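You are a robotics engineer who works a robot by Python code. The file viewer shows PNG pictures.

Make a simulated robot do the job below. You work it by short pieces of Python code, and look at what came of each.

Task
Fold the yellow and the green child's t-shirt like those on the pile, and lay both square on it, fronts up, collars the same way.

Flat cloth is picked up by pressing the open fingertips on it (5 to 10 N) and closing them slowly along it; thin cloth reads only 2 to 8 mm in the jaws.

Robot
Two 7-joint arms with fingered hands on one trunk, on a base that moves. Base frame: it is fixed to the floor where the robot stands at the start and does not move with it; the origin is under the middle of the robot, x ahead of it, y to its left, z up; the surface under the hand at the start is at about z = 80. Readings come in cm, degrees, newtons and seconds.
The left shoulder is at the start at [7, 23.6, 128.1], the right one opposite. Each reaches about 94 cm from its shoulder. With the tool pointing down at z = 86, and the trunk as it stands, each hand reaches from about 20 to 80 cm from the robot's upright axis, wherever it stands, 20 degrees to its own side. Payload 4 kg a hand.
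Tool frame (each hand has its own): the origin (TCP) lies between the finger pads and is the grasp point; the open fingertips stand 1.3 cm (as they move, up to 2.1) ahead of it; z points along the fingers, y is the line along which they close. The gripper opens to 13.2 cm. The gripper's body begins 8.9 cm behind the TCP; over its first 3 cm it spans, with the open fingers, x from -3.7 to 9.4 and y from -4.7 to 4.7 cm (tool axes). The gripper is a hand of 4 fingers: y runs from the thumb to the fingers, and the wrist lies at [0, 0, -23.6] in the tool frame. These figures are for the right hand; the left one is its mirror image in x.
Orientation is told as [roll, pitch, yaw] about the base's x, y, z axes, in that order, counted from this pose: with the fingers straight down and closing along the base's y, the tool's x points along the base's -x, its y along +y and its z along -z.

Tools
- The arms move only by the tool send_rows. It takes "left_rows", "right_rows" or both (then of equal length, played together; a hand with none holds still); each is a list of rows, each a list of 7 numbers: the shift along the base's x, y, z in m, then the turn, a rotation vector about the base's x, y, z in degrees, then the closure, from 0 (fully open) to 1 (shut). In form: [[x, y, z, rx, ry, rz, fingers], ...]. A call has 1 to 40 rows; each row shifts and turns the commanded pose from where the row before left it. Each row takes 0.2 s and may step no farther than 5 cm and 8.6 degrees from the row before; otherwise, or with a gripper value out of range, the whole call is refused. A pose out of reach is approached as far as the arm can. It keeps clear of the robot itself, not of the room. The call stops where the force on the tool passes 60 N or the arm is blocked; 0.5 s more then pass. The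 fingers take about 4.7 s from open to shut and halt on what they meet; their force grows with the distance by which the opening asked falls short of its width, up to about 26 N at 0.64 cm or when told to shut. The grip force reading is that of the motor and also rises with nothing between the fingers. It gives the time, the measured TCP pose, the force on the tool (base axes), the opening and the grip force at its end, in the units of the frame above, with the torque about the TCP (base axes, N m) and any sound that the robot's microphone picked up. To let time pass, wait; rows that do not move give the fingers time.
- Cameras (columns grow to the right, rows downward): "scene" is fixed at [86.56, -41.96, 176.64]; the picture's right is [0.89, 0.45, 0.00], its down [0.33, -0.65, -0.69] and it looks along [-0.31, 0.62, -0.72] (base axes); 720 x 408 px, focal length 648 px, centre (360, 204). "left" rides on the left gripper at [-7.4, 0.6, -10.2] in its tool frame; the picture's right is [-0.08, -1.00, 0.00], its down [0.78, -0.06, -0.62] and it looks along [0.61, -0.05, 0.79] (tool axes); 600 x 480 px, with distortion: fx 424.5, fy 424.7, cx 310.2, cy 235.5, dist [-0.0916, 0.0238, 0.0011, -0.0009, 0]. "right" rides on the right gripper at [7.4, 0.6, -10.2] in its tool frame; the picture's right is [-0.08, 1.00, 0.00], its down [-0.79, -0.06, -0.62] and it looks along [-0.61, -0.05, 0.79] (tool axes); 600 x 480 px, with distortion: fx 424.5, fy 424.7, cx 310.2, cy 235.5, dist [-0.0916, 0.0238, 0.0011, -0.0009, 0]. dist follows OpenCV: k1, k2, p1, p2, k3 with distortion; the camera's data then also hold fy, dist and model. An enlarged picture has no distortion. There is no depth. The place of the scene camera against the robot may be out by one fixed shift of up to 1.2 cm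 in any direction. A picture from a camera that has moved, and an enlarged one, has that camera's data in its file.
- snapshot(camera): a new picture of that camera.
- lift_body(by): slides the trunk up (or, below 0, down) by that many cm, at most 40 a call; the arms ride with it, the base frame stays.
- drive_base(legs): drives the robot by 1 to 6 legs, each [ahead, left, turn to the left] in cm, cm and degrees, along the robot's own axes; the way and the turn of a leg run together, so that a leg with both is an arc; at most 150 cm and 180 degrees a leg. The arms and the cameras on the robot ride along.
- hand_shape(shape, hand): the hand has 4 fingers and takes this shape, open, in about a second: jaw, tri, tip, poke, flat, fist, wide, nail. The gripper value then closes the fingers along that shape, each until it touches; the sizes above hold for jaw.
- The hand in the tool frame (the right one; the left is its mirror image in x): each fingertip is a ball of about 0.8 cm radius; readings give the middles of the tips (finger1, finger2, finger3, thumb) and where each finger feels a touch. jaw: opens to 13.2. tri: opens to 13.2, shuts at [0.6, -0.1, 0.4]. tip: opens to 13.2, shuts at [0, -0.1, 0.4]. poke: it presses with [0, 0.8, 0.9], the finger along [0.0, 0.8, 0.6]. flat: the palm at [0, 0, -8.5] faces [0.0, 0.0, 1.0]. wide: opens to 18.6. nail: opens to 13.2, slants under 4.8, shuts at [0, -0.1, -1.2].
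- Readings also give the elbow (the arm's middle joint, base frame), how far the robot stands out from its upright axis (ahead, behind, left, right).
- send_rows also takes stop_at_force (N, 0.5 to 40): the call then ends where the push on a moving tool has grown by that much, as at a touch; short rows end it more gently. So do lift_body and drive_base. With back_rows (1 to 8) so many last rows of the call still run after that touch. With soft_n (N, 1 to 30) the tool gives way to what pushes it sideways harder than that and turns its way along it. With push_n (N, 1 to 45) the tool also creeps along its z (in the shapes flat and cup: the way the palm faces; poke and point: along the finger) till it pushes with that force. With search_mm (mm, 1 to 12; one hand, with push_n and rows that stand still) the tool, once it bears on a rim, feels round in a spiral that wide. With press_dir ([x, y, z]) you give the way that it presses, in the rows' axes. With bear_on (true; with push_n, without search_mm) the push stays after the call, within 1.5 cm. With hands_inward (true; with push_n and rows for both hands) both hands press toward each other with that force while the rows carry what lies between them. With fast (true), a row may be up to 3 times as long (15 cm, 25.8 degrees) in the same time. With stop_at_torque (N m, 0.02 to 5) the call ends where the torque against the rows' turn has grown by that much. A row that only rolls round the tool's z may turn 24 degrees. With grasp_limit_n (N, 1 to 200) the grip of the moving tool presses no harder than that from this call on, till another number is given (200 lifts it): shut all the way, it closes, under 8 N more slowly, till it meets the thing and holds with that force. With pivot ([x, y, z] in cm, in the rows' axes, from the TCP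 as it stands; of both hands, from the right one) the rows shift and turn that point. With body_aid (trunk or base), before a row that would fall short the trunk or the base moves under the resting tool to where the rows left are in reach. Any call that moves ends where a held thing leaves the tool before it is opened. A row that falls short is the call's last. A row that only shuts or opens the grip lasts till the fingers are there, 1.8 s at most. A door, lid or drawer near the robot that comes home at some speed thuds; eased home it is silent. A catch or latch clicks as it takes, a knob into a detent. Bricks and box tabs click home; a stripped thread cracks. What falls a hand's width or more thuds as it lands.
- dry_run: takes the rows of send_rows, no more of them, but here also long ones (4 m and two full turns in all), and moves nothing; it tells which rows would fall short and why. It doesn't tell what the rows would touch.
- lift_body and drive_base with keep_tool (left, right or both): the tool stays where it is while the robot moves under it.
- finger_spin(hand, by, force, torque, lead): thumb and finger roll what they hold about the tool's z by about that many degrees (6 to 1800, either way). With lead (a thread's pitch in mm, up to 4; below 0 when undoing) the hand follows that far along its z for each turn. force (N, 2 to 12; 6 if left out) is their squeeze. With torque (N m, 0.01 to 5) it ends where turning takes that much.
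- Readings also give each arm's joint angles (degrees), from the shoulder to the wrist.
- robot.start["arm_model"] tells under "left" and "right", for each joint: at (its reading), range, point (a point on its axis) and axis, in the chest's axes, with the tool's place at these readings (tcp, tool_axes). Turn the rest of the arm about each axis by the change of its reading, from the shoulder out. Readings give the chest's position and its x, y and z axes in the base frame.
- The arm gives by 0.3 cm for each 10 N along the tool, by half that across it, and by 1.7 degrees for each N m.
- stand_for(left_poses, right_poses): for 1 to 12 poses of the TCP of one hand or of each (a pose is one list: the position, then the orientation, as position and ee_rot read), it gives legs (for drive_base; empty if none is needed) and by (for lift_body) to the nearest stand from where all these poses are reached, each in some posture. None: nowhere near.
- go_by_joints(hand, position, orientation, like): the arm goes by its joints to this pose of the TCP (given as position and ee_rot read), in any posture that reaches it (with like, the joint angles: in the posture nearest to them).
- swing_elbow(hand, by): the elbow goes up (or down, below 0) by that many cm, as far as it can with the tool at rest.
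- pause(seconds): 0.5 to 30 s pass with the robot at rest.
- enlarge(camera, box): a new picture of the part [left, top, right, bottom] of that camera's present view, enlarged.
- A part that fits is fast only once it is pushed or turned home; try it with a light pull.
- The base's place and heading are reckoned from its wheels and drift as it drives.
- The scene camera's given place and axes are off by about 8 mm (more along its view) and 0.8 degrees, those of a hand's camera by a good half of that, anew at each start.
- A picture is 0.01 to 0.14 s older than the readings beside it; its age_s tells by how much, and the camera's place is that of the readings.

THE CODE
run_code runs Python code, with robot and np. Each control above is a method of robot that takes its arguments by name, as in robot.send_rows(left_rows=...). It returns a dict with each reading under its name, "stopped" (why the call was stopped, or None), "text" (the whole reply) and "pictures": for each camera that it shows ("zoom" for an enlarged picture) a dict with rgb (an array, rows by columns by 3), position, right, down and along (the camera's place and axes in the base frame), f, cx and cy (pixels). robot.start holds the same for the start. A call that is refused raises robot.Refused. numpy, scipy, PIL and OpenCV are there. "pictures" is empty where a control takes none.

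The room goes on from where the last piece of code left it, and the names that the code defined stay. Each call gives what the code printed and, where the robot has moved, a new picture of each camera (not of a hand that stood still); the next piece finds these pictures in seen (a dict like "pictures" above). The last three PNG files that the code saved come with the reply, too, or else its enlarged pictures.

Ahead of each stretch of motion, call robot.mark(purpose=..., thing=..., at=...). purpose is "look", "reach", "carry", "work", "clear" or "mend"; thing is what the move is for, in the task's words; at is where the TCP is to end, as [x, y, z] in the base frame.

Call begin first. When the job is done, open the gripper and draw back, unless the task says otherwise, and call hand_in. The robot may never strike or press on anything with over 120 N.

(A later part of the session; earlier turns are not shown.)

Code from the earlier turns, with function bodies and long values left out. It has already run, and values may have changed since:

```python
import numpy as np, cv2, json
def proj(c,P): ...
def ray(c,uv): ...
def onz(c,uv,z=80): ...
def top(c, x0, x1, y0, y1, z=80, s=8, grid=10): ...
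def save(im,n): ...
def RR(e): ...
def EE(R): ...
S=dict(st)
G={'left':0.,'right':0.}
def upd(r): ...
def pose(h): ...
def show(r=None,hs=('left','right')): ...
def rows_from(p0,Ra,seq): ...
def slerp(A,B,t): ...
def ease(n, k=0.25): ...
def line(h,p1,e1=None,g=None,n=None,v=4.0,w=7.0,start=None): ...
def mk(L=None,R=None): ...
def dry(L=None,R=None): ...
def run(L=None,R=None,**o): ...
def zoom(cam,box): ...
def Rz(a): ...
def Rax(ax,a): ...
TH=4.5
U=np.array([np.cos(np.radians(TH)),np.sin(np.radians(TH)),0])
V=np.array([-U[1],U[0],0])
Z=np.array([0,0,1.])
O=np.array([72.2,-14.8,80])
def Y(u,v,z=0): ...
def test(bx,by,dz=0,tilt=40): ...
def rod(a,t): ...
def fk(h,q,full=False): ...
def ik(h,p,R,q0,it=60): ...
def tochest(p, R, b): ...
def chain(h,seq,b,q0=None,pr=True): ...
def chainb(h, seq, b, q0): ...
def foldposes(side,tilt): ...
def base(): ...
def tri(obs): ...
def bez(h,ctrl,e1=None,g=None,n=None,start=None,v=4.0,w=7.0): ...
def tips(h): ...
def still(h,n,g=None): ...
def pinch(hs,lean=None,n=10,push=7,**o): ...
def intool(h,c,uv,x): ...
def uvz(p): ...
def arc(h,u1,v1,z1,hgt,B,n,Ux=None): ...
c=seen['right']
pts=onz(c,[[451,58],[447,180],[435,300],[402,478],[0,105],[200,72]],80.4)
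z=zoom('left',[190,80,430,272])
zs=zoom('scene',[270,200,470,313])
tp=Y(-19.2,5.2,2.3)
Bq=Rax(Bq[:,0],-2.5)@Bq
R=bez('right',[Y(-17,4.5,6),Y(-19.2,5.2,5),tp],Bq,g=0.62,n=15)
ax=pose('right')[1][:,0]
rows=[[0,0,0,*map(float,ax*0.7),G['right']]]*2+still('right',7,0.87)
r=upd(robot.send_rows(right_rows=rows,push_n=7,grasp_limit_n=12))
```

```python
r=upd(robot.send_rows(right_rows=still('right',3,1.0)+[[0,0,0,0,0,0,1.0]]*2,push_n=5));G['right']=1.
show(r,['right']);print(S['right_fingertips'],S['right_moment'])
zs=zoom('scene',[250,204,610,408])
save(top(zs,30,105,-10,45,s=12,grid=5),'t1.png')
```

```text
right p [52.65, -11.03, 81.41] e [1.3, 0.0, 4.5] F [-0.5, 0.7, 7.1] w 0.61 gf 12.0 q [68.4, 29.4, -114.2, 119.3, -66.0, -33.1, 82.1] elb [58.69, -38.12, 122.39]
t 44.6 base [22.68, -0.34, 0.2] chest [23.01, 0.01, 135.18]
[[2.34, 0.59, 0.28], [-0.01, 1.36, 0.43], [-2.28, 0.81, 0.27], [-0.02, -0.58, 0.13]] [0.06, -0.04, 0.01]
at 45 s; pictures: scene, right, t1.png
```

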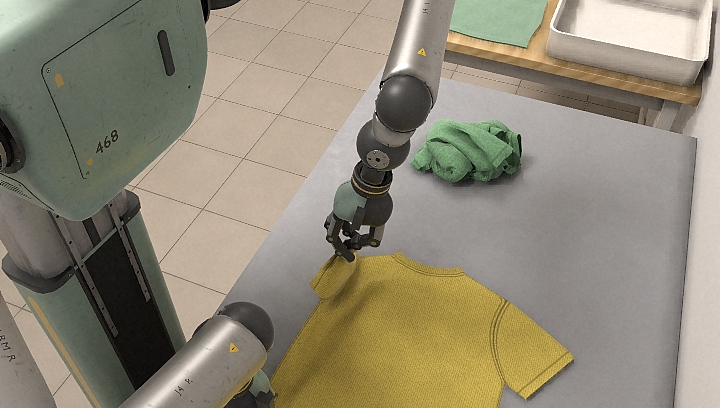

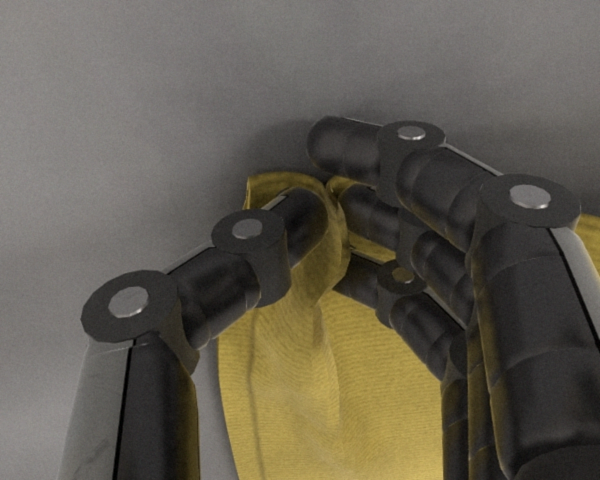

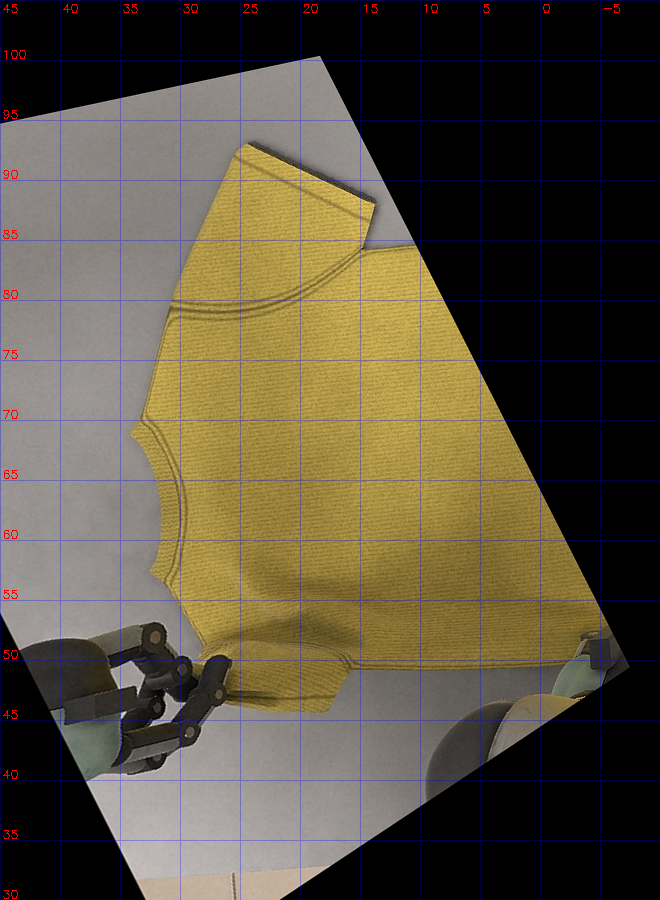

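```python
def snap(cam): return robot.snapshot(camera=cam)['pictures'][cam]
cl=snap('left');cr=seen['right']
save(top(cl,40,95,-25,30,z=80.4,s=12,grid=5),'t1.png')
save(top(cr,45,95,-30,10,z=80.4,s=12,grid=5),'t2.png')
save(cl['rgb'],'z1.png')
```

```text
at 45 s; pictures: t1.png, t2.png, z1.png
```

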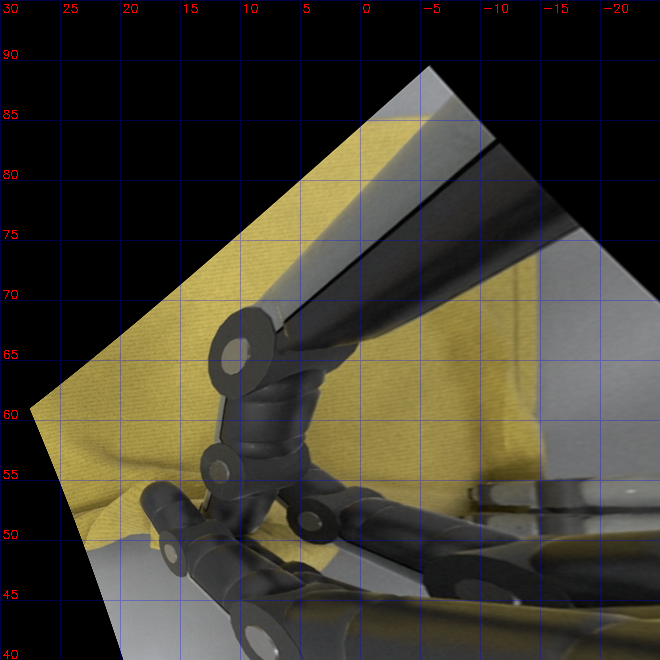

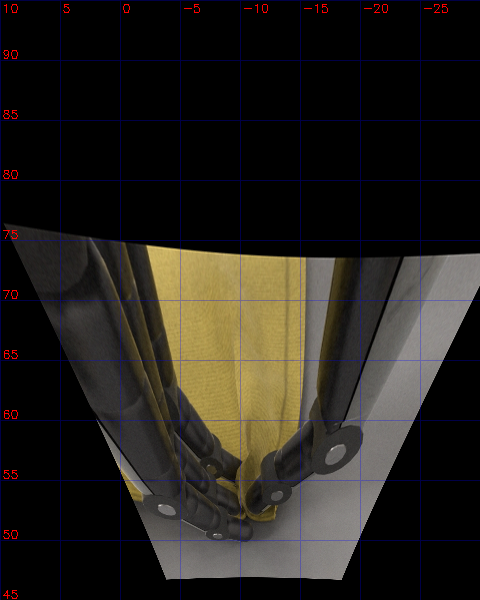

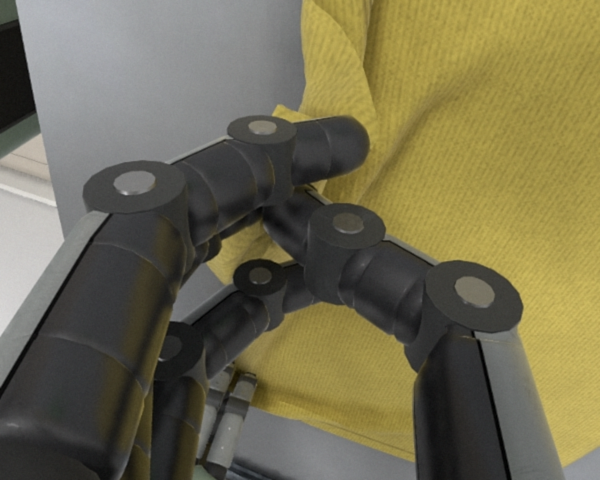

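```python
def frame(o,th):
    global O,U,V,TH
    TH=th;O=np.array([o[0],o[1],80.]);U=np.array([np.cos(np.radians(th)),np.sin(np.radians(th)),0]);V=np.array([-U[1],U[0],0])
frame((68.5,-15.8),6)
print(uvz(pose('left')[0]),uvz(pose('right')[0]))
n=20
R=arc('right',-2.6,5.4,3.4,5.2,Rax(V,38)@RR([0,0,6]),n)
L0=bez('left',[Y(-7,36.5,14),Y(2.5,35.8,11),Y(4.3,35.5,3.4)],Rax(V,27)@RR([0,0,72]),n=14)
p,A=pose('left');L=[(p,A,1.0)]*6+L0
r=dry(L,R)
if 'every row' in r['text']:
    robot.mark(purpose='work',thing='yellow t-shirt, fold near side over',at=list(L[-1][0]))
    r=run(L,R);show(r)
```

```text
[-11.49  37.08  11.8 ] [-15.26   6.4    1.41]
every row is in reach
left fingertips at the last pose, as now bent (base frame): [[70.4, 21.8, 82.7], [67.3, 20.4, 83.3], [69.2, 17.5, 83.6], [68.9, 20.0, 83.6]]
right fingertips at the last pose, as now bent (base frame): [[63.2, -10.5, 84.4], [64.8, -9.5, 82.8], [66.8, -9.9, 81.5], [65.3, -11.3, 83.1]]
left p [69.15, 19.91, 83.41] e [24.8, 10.7, 74.1] F [-0.4, -0.3, 0.3] w 0.0 gf 26.3 q [81.0, 21.0, -121.8, 67.6, -70.5, 26.4, -62.4] elb [62.3, 33.6, 128.3]
right p [65.28, -10.73, 83.14] e [-0.1, 37.9, 5.9] F [-1.1, 1.0, 0.4] w 0.0 gf 11.5 q [79.1, -1.1, -133.9, 53.5, -73.7, 44.9, 45.1] elb [63.43, -20.61, 126.52]
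t 50.1 base [22.68, -0.34, 0.2] chest [23.23, 0.02, 135.13]
at 50 s; pictures: scene, right, left
```

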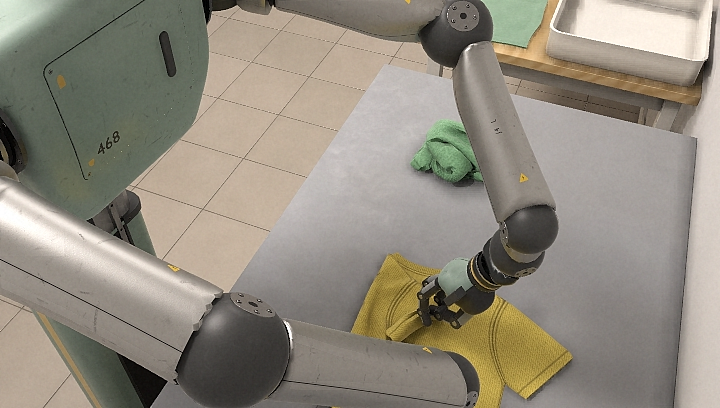

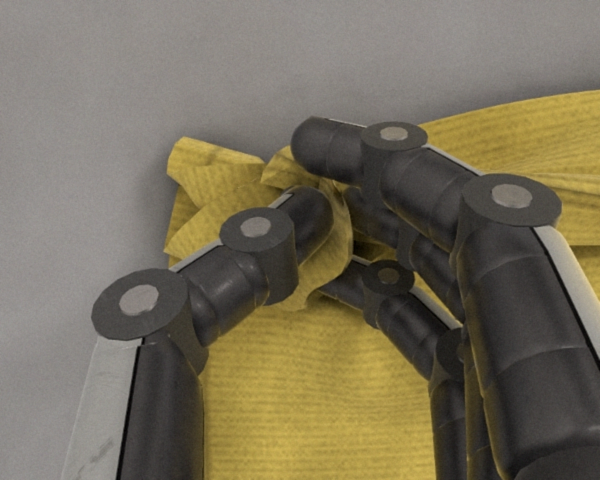

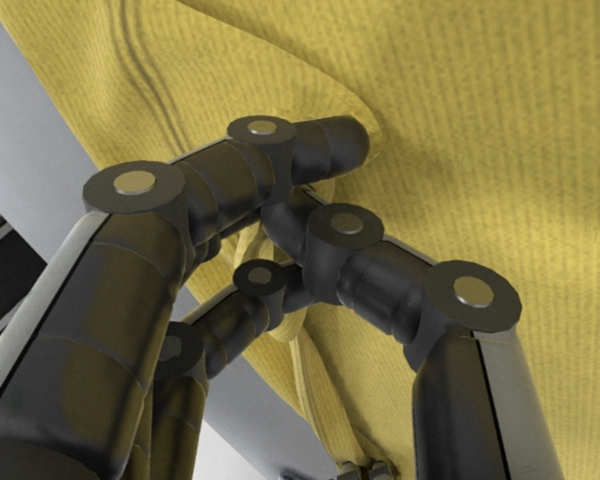

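```python
zs=zoom('scene',[320,225,590,378]);save(zs['rgb'],'z1.png')
zs=zoom('scene',[250,204,610,408])
save(top(zs,40,100,-10,45,z=80.5,s=12,grid=5),'t1.png')
save(top(seen['right'],45,85,-25,10,z=80.8,s=14,grid=5),'t2.png')
```

```text
at 50 s; pictures: z1.png, t1.png, t2.png
```

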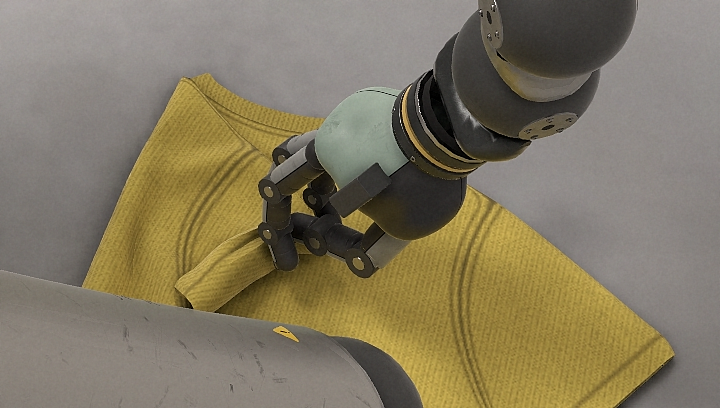

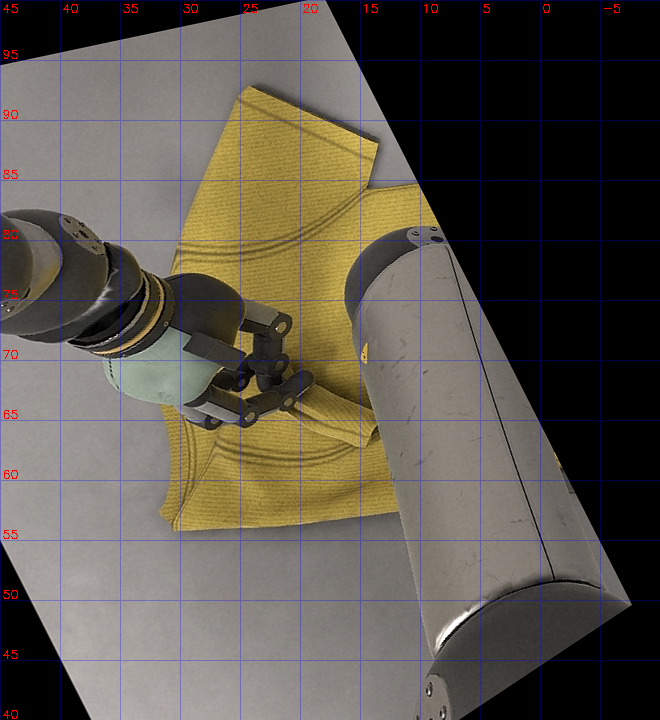

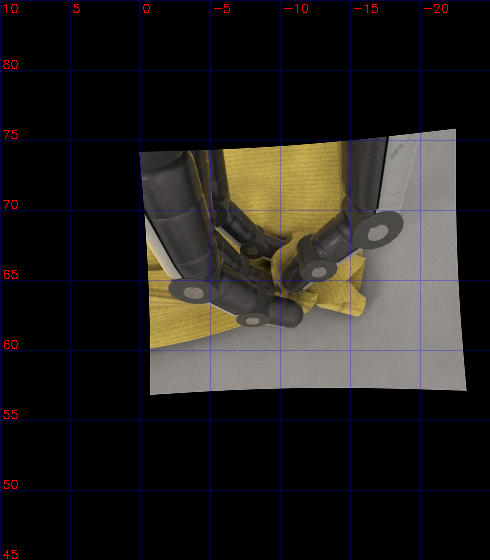

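```python
n=16
R=arc('right',-16.8,5.4,1.9,3.5,RR([1.5,0,6]),n)
L=bez('left',[Y(2.0,35.8,10),Y(-6,36.3,13.5),Y(-13,36.5,12.2)],Rax(V,8)@RR([0,0,108]),n=n)
r=dry(L,R)
if 'every row' in r['text']:
    robot.mark(purpose='mend',thing='yellow t-shirt, raise the near flap and set the hem corner down',at=list(R[-1][0]))
    r=run(L,R);show(r)
    R=line('right',pose('right')[0]+[0,0,0.3],g=0.66,n=6);R+=line('right',R[-1][0]+[0,0,4],g=0.62,n=4,start=R[-1])
    r=run(None,R)
    r=upd(robot.hand_shape(shape='tip',hand='right'));G['right']=0;print(r['text'])
```

```text
every row is in reach
left fingertips at the last pose, as now bent (base frame): [[51.7, 21.6, 92.2], [50.1, 18.6, 91.6], [53.1, 17.2, 92.1], [51.4, 19.1, 92.4]]
right fingertips at the last pose, as now bent (base frame): [[48.9, -12.2, 81.6], [51.0, -10.8, 81.3], [53.5, -11.8, 81.6], [51.2, -12.6, 81.7]]
left p [51.72, 19.19, 92.23] e [7.8, -1.6, 108.1] F [0.4, -0.9, -0.2] w 0.0 gf 25.8 q [85.9, 45.8, -113.4, 135.0, -72.3, -12.5, 14.7] elb [55.7, 46.52, 132.01]
right p [51.12, -12.25, 81.96] e [1.3, 0.3, 6.1] F [-0.2, 1.2, 0.7] w 0.0 gf 11.7 q [77.3, 26.6, -125.9, 123.5, -57.7, -31.4, 85.0] elb [60.7, -36.8, 126.2]
t 54.5 base [22.68, -0.34, 0.2] chest [23.05, -0.01, 135.06]
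clock: 59.8
left_position: [51.72, 19.21, 92.24]
left_ee_rot: [7.8, -1.6, 108.1]
left_force: [-0.2, -0.2, 0.1]
left_moment: [0.02, -0.03, -0.01]
left_grip_width: 0.0
left_grip_force: 25.4
left_shape: jaw
left_fingertips: [[-2.23, -0.8, -0.09], [-0.02, 1.62, 0.76], [2.3, -0.78, -0.05], [0.03, 0.35, -0.19]]
left_joint angles: [85.8, 45.8, -113.4, 134.9, -72.3, -12.6, 14.5]
left_elbow: [55.69, 46.51, 132.01]
right_position: [51.2, -12.23, 86.18]
right_ee_rot: [1.3, 0.3, 6.1]
right_force: [-0.1, 0.2, -0.1]
right_moment: [-0.03, -0.01, 0.0]
right_grip_width: 13.12
right_grip_force: 0.0
right_shape: tip
right_fingertips: [[2.19, 9.44, -0.58], [0.04, 7.28, 0.6], [-2.35, 10.01, -1.01], [0.1, -7.29, 0.45]]
right_joint angles: [82.7, 26.8, -124.2, 129.6, -61.9, -28.1, 91.4]
right_elbow: [61.37, -36.79, 129.41]
trunk travel left (down, up): [-83.1, 10.9]
robot x, y, heading: [22.68, -0.34, 0.2]
stands out: [47.0, 29.0, 54.0, 45.0]
chest position: [23.07, 0.01, 135.13]
chest axes: [[1.0, 0.0024, -0.0031], [-0.0024, 1.0, -0.0004], [0.0031, 0.0004, 1.0]]
at 60 s; pictures: scene, right, left
```

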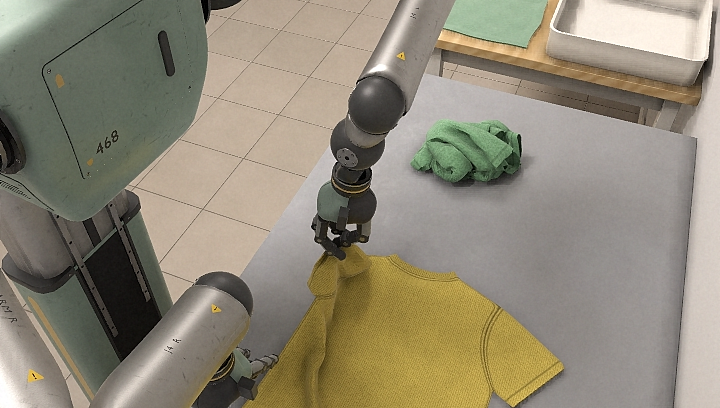

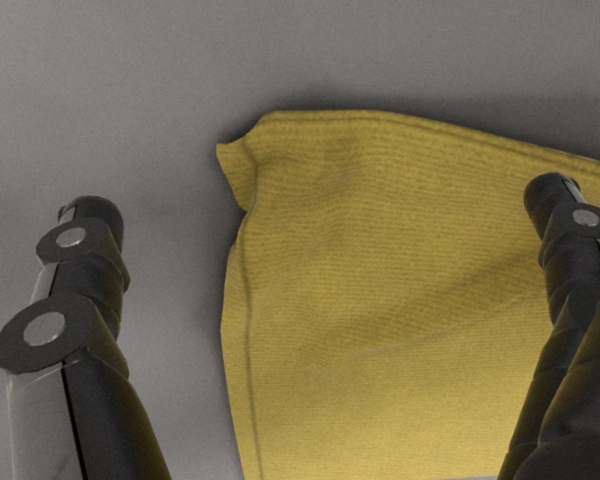

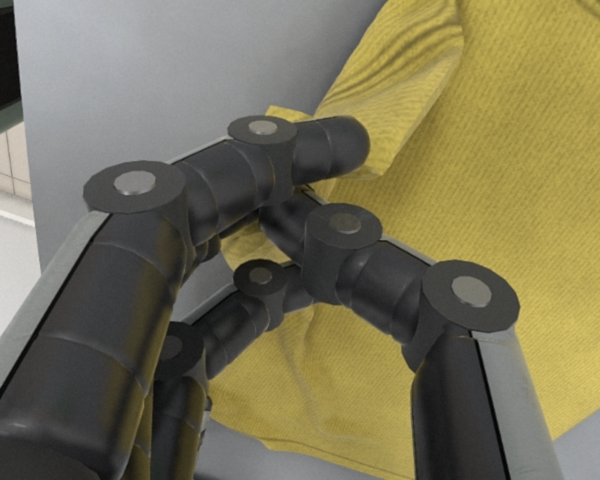

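```python
zs=zoom('scene',[240,204,600,408])
save(top(zs,35,100,-15,45,z=80.4,s=12,grid=5),'t1.png')
save(top(seen['right'],40,90,-30,10,z=80.5,s=14,grid=5),'t2.png')
save(top(seen['left'],40,95,-25,35,z=80.5,s=12,grid=5),'t3.png')
```

```text
at 60 s; pictures: t1.png, t2.png, t3.png
```

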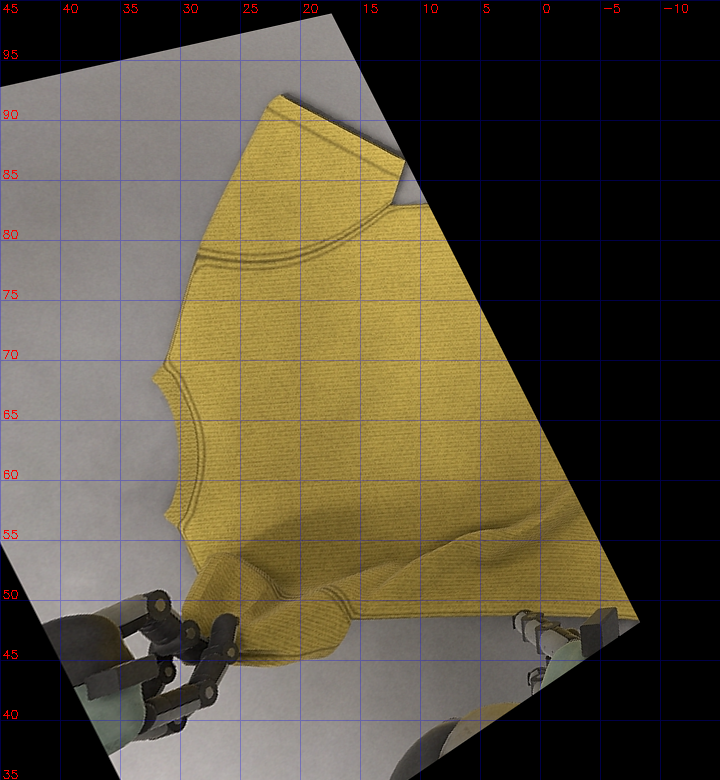

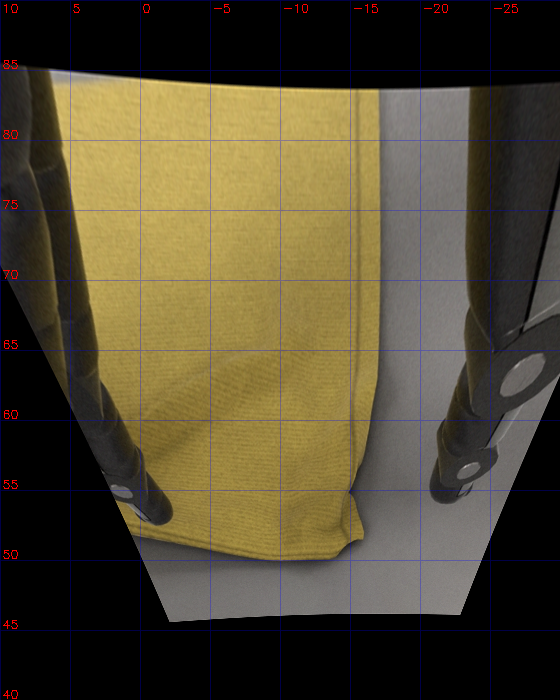

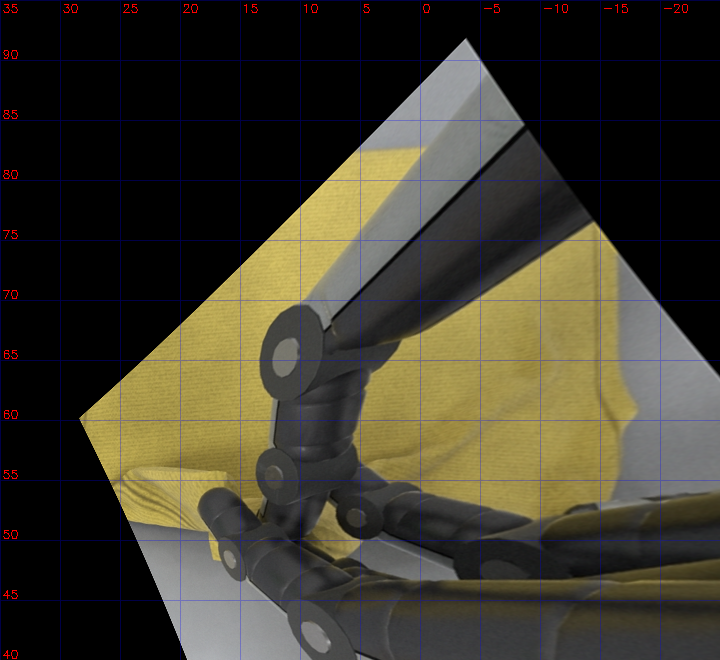

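```python
frame((66.2,-18.3),4)
Bq=Rax(V,-18)@RR([1.2,0,4])
tp=np.array([51.2,-12.4,82.4])
R=line('right',tp,Bq,g=0.69,n=14)
R=[(p+[0,0,1.5*np.sin(np.pi*(i+1)/14)],A,g) for i,(p,A,g) in enumerate(R)]
r=dry(None,R)
robot.mark(purpose='mend',thing='yellow t-shirt, pinch the near hem corner at its edge',at=list(tp))
r=run(None,R);print(S['right_fingertips'])
r=upd(robot.send_rows(right_rows=still('right',5),push_n=6,press_dir=[0,0,-1]));show(r,['right']);print(S['right_fingertips'],S['right_moment'],tips('right'))
```

```text
every row is in reach
right fingertips at the last pose, as now bent (base frame): [[48.1, -3.2, 82.5], [50.8, -5.0, 82.1], [52.3, -2.3, 84.3], [51.9, -19.6, 81.8]]
[[2.33, 10.05, -1.02], [0.08, 2.8, 0.52], [-2.28, 10.21, -1.17], [0.04, -3.03, 0.3]]
right p [51.2, -12.35, 81.63] e [0.8, -18.0, 4.3] F [0.3, -0.2, 0.7] w 4.11 gf 0.0 q [69.1, 24.1, -128.0, 128.0, -63.7, -61.1, 96.6] elb [59.59, -35.42, 121.7]
t 64.7 base [22.68, -0.34, 0.2] chest [23.04, 0.01, 135.11]
[[2.29, 9.91, -0.84], [0.08, 2.8, 0.52], [-2.34, 10.39, -1.32], [0.04, -3.03, 0.3]] [0.03, 0.07, 0.02] [[ 47.98  -2.67  81.85]
 [ 51.06  -9.55  81.15]
 [ 52.19  -1.88  83.75]
 [ 51.49 -15.36  81.29]]
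at 65 s; pictures: scene, right
```

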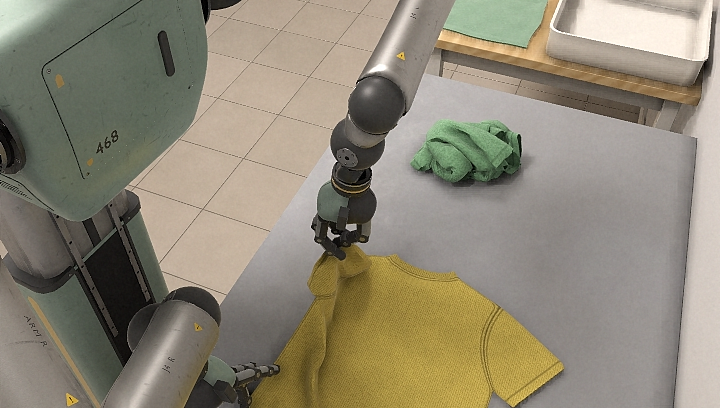

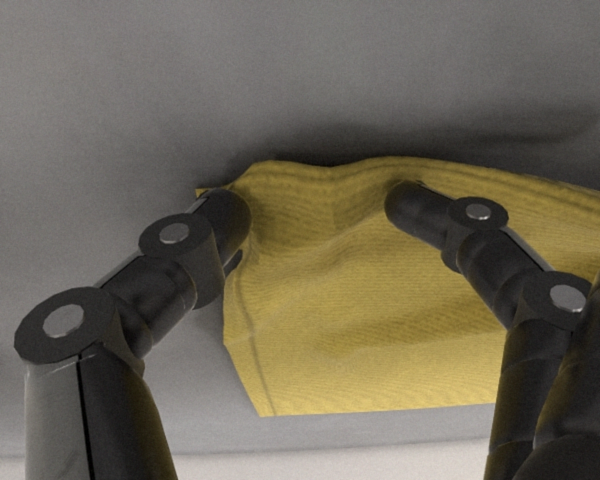

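```python
r=upd(robot.send_rows(right_rows=still('right',4),push_n=6,press_dir=[0,0,-1]));show(r,['right']);print(S['right_moment'],tips('right')[[1,3]])
r=pinch(['right'],n=9,push=6,press_dir=[0,0,-1],grasp_limit_n=10);show(r,['right']);print(S['right_fingertips'],S['right_moment'])
```

```text
right p [51.23, -12.39, 81.49] e [0.7, -18.0, 4.4] F [-0.4, -0.5, 7.7] w 4.11 gf 0.0 q [69.0, 24.1, -128.1, 127.7, -63.4, -61.2, 96.1] elb [59.6, -35.4, 121.59]
t 65.8 base [22.68, -0.34, 0.2] chest [22.99, 0.03, 135.18]
[-0.13, 0.08, 0.01] [[ 51.09  -9.59  81.  ]
 [ 51.53 -15.4   81.16]]
right p [51.18, -12.38, 81.43] e [1.0, -17.9, 4.3] F [0.5, 0.8, 3.7] w 0.88 gf 9.9 q [68.9, 24.7, -128.2, 127.8, -62.1, -61.3, 94.7] elb [59.4, -35.8, 121.6]
t 69.9 base [22.68, -0.34, 0.2] chest [23.03, 0.03, 135.16]
[[2.27, 8.13, 0.23], [-0.02, 0.64, 0.27], [-2.29, 7.76, 0.43], [0.02, -1.14, 0.16]] [0.07, 0.12, 0.01]
at 70 s; pictures: scene, right
```

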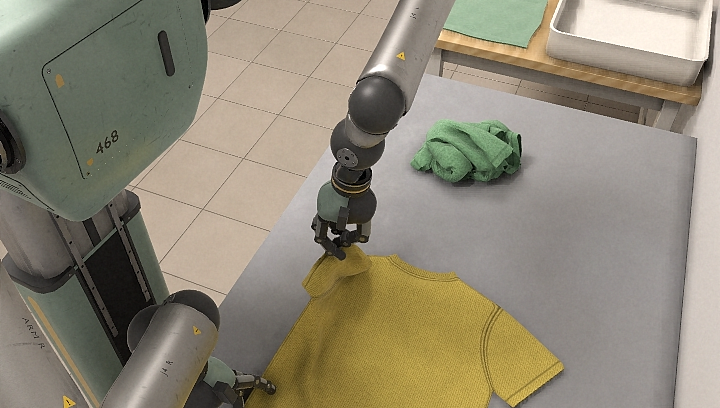

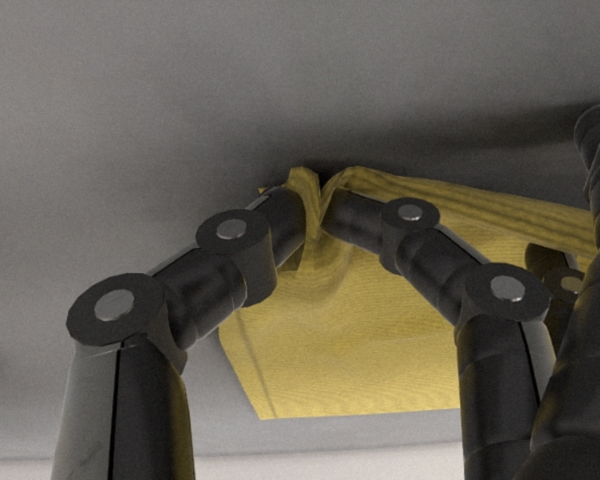

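```python
print(uvz(pose('left')[0]),uvz(pose('right')[0]))
n=20
for tl,tr in((42,45),(36,40),(30,35)):
    R=arc('right',-4.0,4.6,3.3,5.0,Rax(V,tr)@RR([10,0,4]),n)
    L0=bez('left',[Y(-8,36,13),Y(-0.5,35.4,10),Y(0.8,35.2,3.3)],Rax(V,tl)@RR([0,0,72]),n=15)
    p,A=pose('left');L=[(p,A,1.0)]*5+L0
    r=dry(L,R)
    if 'every row' in r['text']: break
if 'every row' in r['text']:
    robot.mark(purpose='work',thing='yellow t-shirt, fold near side over',at=list(L[-1][0]))
    r=run(L,R);show(r)
    zs=zoom('scene',[250,204,610,408]);save(top(zs,40,100,-10,45,z=80.5,s=12,grid=5),'t1.png')
    save(top(seen['right'],45,85,-25,10,z=80.8,s=14,grid=5),'t2.png')
```

```text
[-11.83  38.43  12.23] [-14.57   6.95   1.43]
every row is in reach
left fingertips at the last pose, as now bent (base frame): [[65.6, 18.8, 82.3], [62.8, 17.3, 83.7], [64.6, 14.4, 83.4], [64.4, 16.9, 83.6]]
right fingertips at the last pose, as now bent (base frame): [[60.6, -6.0, 85.6], [61.7, -13.2, 83.1], [63.7, -6.1, 82.2], [61.7, -15.0, 82.9]]
left p [64.57, 16.82, 83.24] e [40.0, 14.5, 77.5] F [0.3, 0.1, 0.1] w 0.0 gf 26.1 q [78.9, 7.8, -134.8, 55.0, -73.2, 49.2, -66.2] elb [63.21, 26.1, 126.28]
right p [61.86, -13.94, 83.19] e [9.6, 44.6, 3.7] F [-1.2, 0.8, -0.2] w 0.65 gf 4.7 q [76.0, 11.2, -126.7, 58.7, -75.0, 46.1, 42.6] elb [62.8, -27.8, 124.9]
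t 75.0 base [22.68, -0.34, 0.2] chest [23.23, -0.04, 135.11]
at 75 s; pictures: scene, right, left, t1.png, t2.png
```

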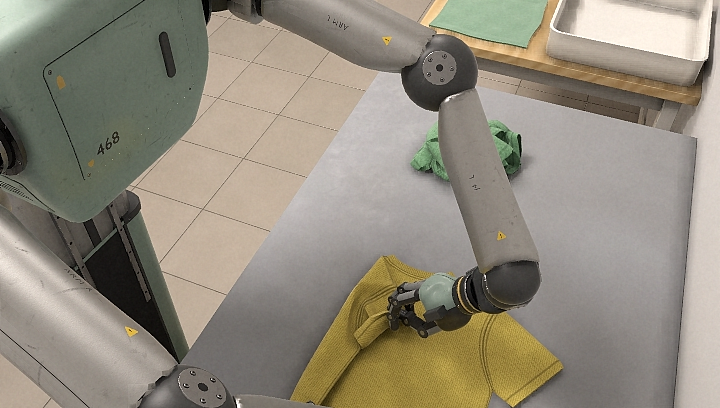

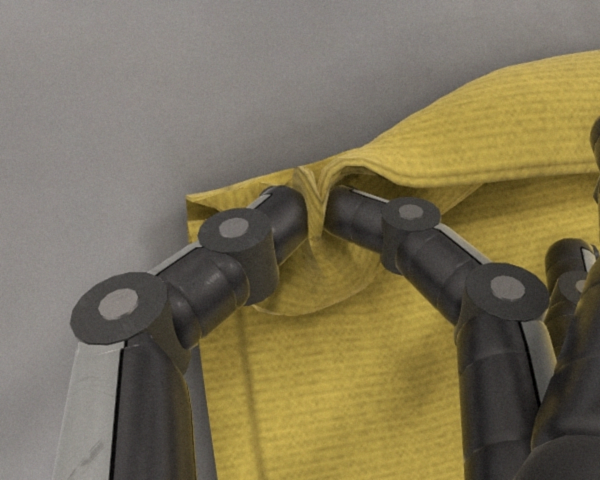

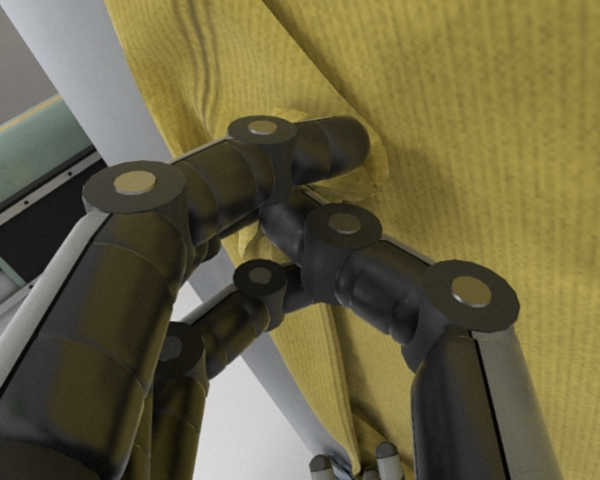

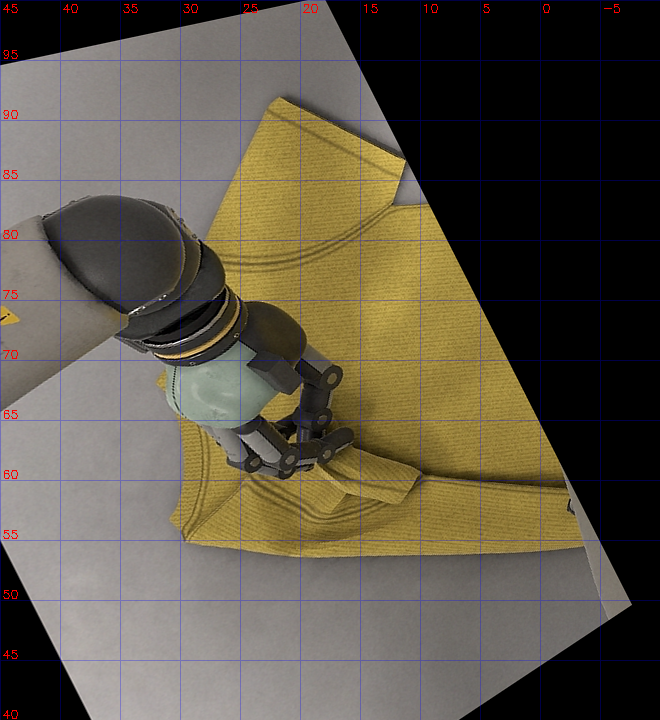

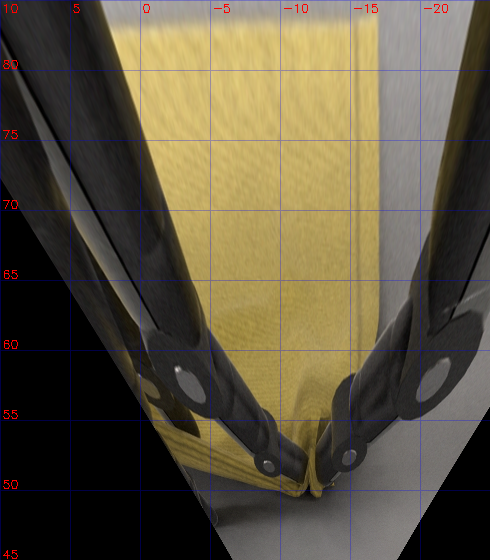

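```python
c=seen['right']
for z in(80.4,81.2):
    pts=onz(c,[[187,196],[300,165],[420,110],[500,70],[598,50],[598,175],[215,478]],z);print(z,[uvz(p)[:2] for p in pts])
z=zoom('scene',[290,240,490,353]);save(z['rgb'],'z1.png')
z=zoom('right',[160,60,520,348]);save(z['rgb'],'z2.png')
```

```text
80.4 [array([-6.04,  0.68]), array([-6.5 ,  4.92]), array([-7.96,  9.9 ]), array([-9.21, 13.64]), array([-9.63, 18.4 ]), array([-4.3 , 16.72]), array([3.8 , 0.12])]
81.2 [array([-5.83,  0.83]), array([-6.27,  4.84]), array([-7.65,  9.56]), array([-8.83, 13.11]), array([-9.23, 17.62]), array([-4.19, 16.03]), array([3.49, 0.3 ])]
at 75 s; pictures: z1.png, z2.png
```

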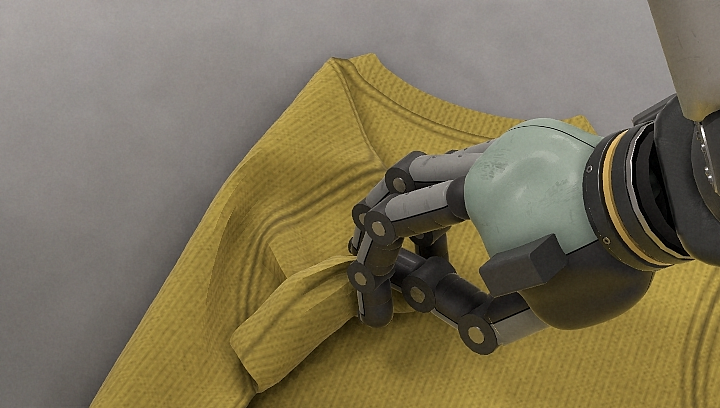

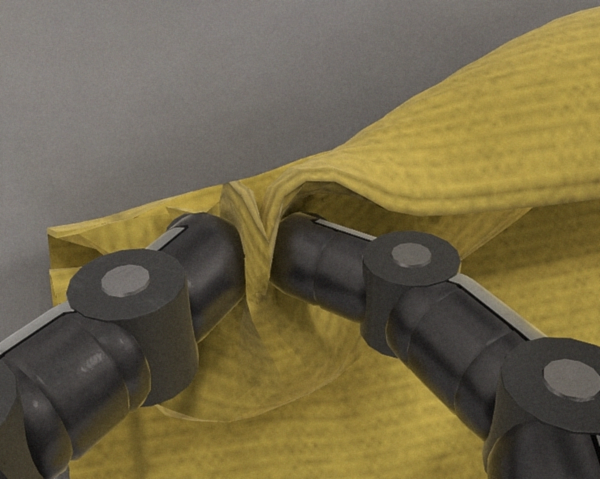

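```python
robot.mark(purpose='clear',thing='yellow t-shirt, let go of the near side',at=list(pose('left')[0]+[1,0,1]))
L=line('left',pose('left')[0]+U*0.8+[0,0,0.6],g=0.72,n=8)
R=line('right',pose('right')[0]+U*0.0+[0,0,0.6],g=0.62,n=8)
R+=line('right',R[-1][0]+[0,0,6]+U*2,g=0.62,n=4,start=R[-1])
r=run(L,R);show(r)
z=zoom('scene',[290,240,490,353]);save(z['rgb'],'z1.png')
```

```text
left p [65.26, 16.91, 83.93] e [40.0, 14.5, 77.5] F [-0.4, 0.1, 0.4] w 3.64 gf 0.0 q [79.6, 6.9, -136.1, 53.6, -73.8, 51.1, -67.3] elb [63.3, 25.62, 126.7]
right p [63.89, -13.78, 89.87] e [9.6, 44.5, 3.7] F [-1.3, 0.8, -0.4] w 4.93 gf 0.1 q [86.6, 12.4, -131.1, 67.5, -72.2, 52.8, 48.0] elb [64.0, -28.61, 131.09]
t 79.2 base [22.68, -0.34, 0.2] chest [23.22, -0.04, 135.16]
at 79 s; pictures: scene, right, left, z1.png
```

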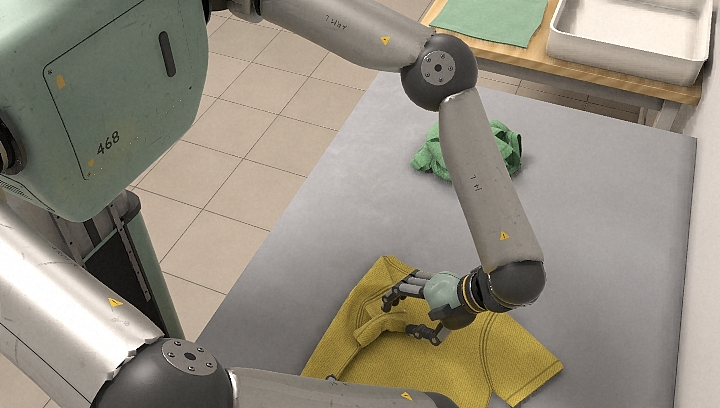

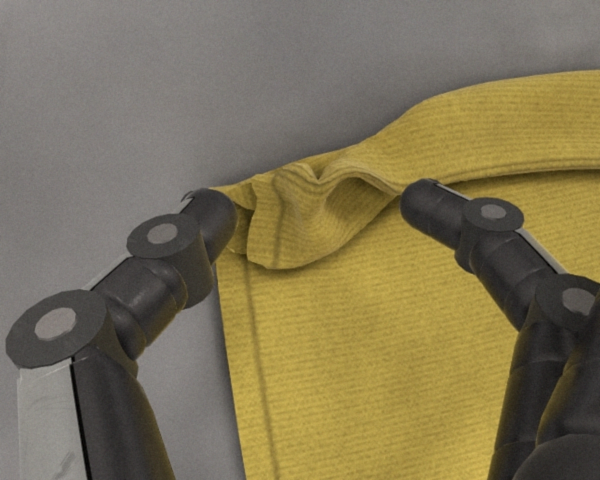

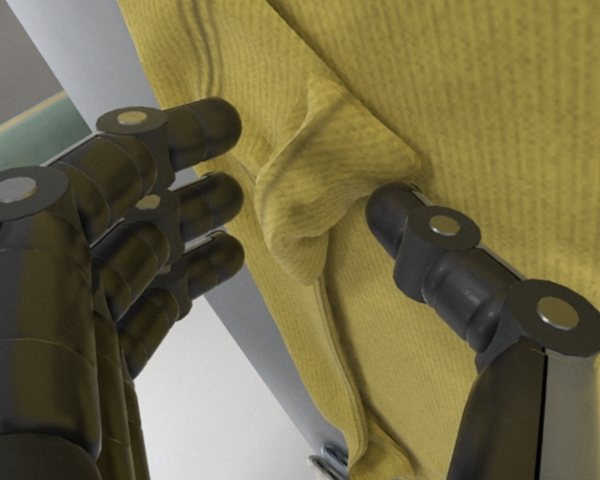

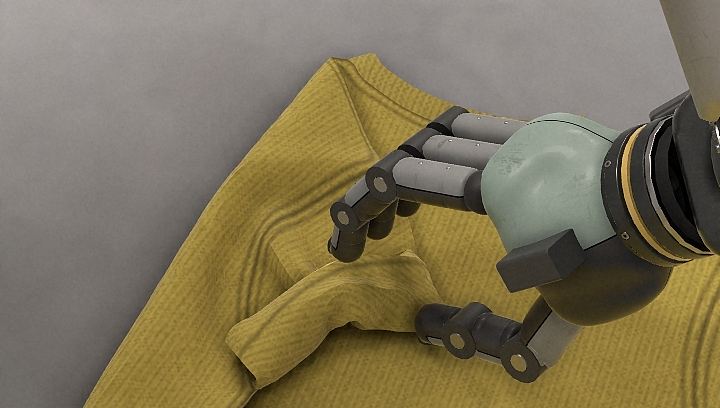

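```python
zS=zoom('scene',[335,270,455,366]);save(zS['rgb'],'z1.png')
zL=zoom('left',[180,40,480,300]);save(zL['rgb'],'z2.png')
zR=zoom('right',[180,80,480,320]);save(zR['rgb'],'z3.png')
print(zS['rgb'].shape,zL['rgb'].shape,[uvz(p) for p in tips('left')])
print(proj(zS,tips('left')),proj(zL,tips('left')))
```

```text
(408, 720, 3) (479, 600, 3) [array([ 0.01, 38.25,  4.56]), array([-0.67, 36.2 ,  5.23]), array([-1.26, 34.04,  5.73]), array([ 3.21, 34.09,  1.88])]
[[394.   117.33]
 [361.16 140.97]
 [328.23 170.45]
 [429.75 260.8 ]] [[105.4  187.71]
 [104.47 312.04]
 [115.13 411.92]
 [428.33 338.8 ]]
at 79 s; pictures: z1.png, z2.png, z3.png
```

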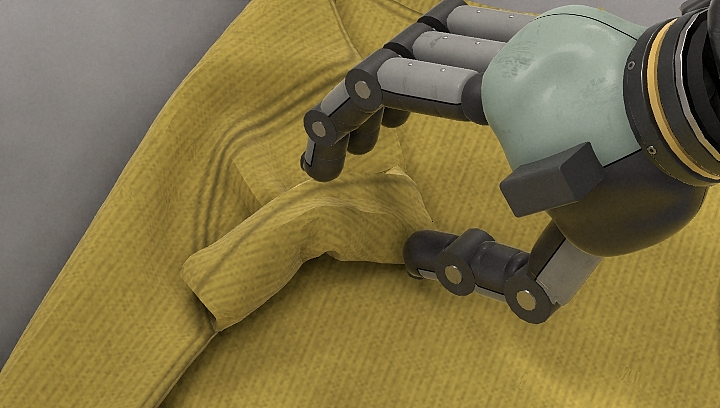

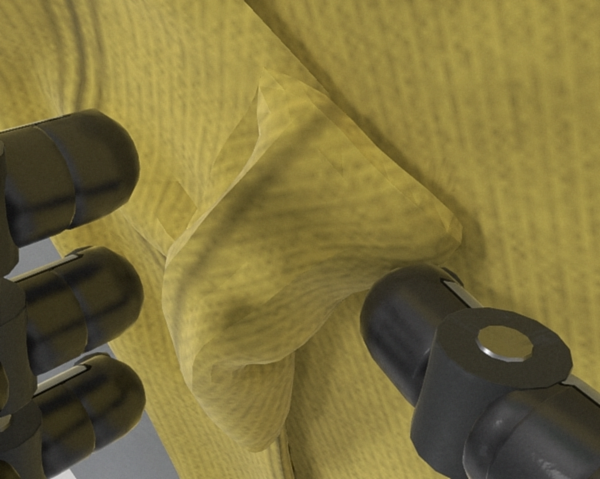

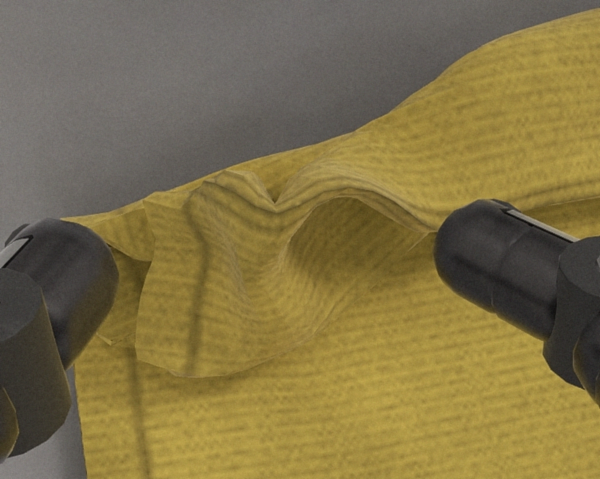

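```python
for a,b in [([400,168],[264,70]),([432,222],[462,235]),([325,181],[165,265]),([183,265],[200,400]),([217,332],[270,450])]:
    P,e=tri([(zS,np.array(a)+[6,5]),(zL,b)]);print(uvz(P),e)
def epi(c1,uv,c2,zs=(80,81,82,83,84,85)):
    return [(z,np.round(uvz(onz(c1,uv,z)[0])[:2],1),np.round(proj(c2,onz(c1,uv,z))[0])) for z in zs]
print(epi(zL,[165,280],zS));print(epi(zL,[215,190],zS))
c=seen['right']
for z in(81,82,83):print(z,[np.round(uvz(p)[:2],1) for p in onz(zR,[[145,197],[225,172],[275,205],[350,195],[190,377],[435,232],[65,218]],z)])
```

```text
[ 0.57 38.41  1.03] [array([-2.2, -4.6]), array([12.1,  3.9])]
[ 3.27 35.89  1.22] [array([7.3, 8.2]), array([-27.1,  -5.6])]
[-1.66 35.38  2.99] [array([-2.2, -5.4]), array([11.6,  3.5])]
[-5.28 29.65  2.06] [array([2.4, 5.2]), array([-7.7, -2.1])]
[-3.26 27.92  1.55] [array([-1.6, -2.4]), array([3.9, 1.1])]
[(80, array([-7.5, 31.8]), array([162., 243.])), (81, array([-5.8, 32.9]), array([211., 223.])), (82, array([-4. , 33.9]), array([261., 203.])), (83, array([-2.3, 35. ]), array([312., 183.])), (84, array([-0.5, 36. ]), array([362., 163.])), (85, array([ 1.3, 37.1]), array([414., 143.]))]
[(80, array([-3.6, 35.2]), array([281., 209.])), (81, array([-2.2, 35.9]), array([319., 193.])), (82, array([-0.9, 36.6]), array([357., 177.])), (83, array([ 0.5, 37.4]), array([395., 160.])), (84, array([ 1.8, 38.1]), array([434., 143.])), (85, array([ 3.2, 38.8]), array([474., 126.]))]
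81 [array([-5.9,  3. ]), array([-6.3,  5.1]), array([-5.2,  6.3]), array([-5.1,  8.3]), array([-1.1,  3.3]), array([-3.8, 10.4]), array([-5.7,  0.8])]
82 [array([-5.7,  3. ]), array([-6. ,  5.1]), array([-4.9,  6.2]), array([-4.9,  8.1]), array([-1.1,  3.3]), array([-3.6, 10. ]), array([-5.5,  1. ])]
83 [array([-5.4,  3. ]), array([-5.7,  5. ]), array([-4.7,  6. ]), array([-4.7,  7.9]), array([-1. ,  3.3]), array([-3.4,  9.7]), array([-5.2,  1.1])]
at 79 s; pictures: none, as the robot has not moved
```

```python
def at_tip(P,B,t): return np.array(P)-B@np.array(t)
ft=[0,2.5,0.45]
dd=Rz(-30)@U;ax=np.cross(Z,dd)
Bq=Rax(ax,-8)@RR([0,0,TH+60])
L=bez('left',[at_tip(Y(-2,36,6.5),Bq,ft),at_tip(Y(-5,35.4,5.5),Bq,ft),at_tip(Y(-4.8,35.2,2.1),Bq,ft)],Bq,n=10)
L+=line('left',at_tip(Y(5.8,29.3,1.9),Bq,ft),n=10,start=L[-1])
L+=line('left',L[-1][0]+dd*3+[0,0,6],n=3,start=L[-1])
r=dry(L)
if 'every row' in r['text']:
    robot.mark(purpose='work',thing='yellow t-shirt, smooth the near cuff flat',at=list(L[-4][0]))
    r=run(L);show(r,['left'])
    z=zoom('scene',[290,240,490,353]);save(z['rgb'],'z1.png')
```

```text
every row is in reach
left fingertips at the last pose, as now bent (base frame): [[73.6, 12.1, 87.8], [72.6, 10.0, 87.8], [71.6, 8.0, 87.8], [77.4, 7.7, 88.7]]
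left p [74.75, 8.91, 88.64] e [-8.0, 0.0, 64.0] F [-0.3, 0.0, -0.2] w 3.64 gf 0.1 q [88.0, 23.3, -115.8, 97.3, -58.2, -11.1, -43.7] elb [62.5, 34.8, 132.6]
t 84.7 base [22.68, -0.34, 0.2] chest [23.22, -0.05, 135.15]
at 85 s; pictures: scene, left, z1.png
```

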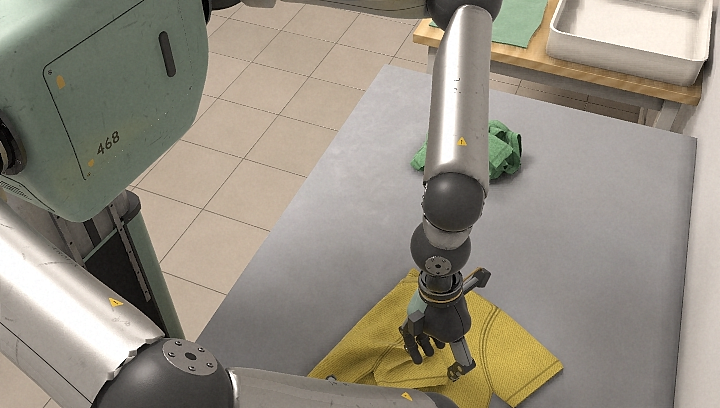

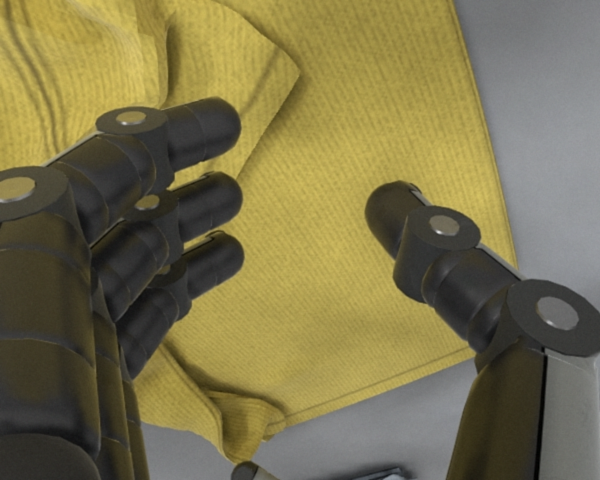

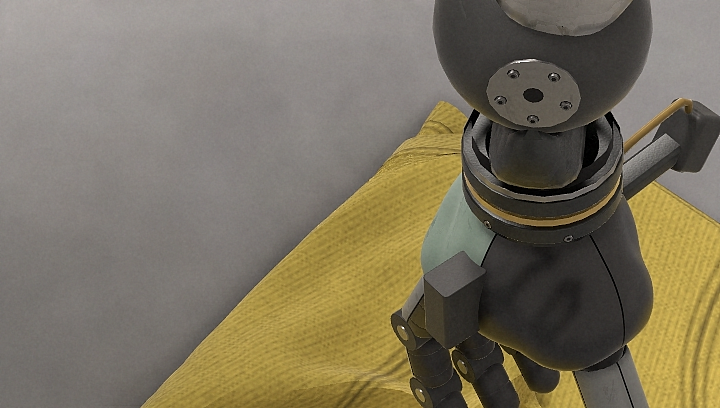

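```python
zs=zoom('scene',[250,204,610,408]);save(top(zs,40,100,-10,45,z=80.8,s=12,grid=5),'t1.png')
save(top(seen['left'],45,95,-25,25,z=81,s=14,grid=5),'t2.png')
cr=snap('right');save(top(cr,45,85,-25,10,z=81,s=14,grid=5),'t3.png')
```

```text
at 85 s; pictures: t1.png, t2.png, t3.png
```

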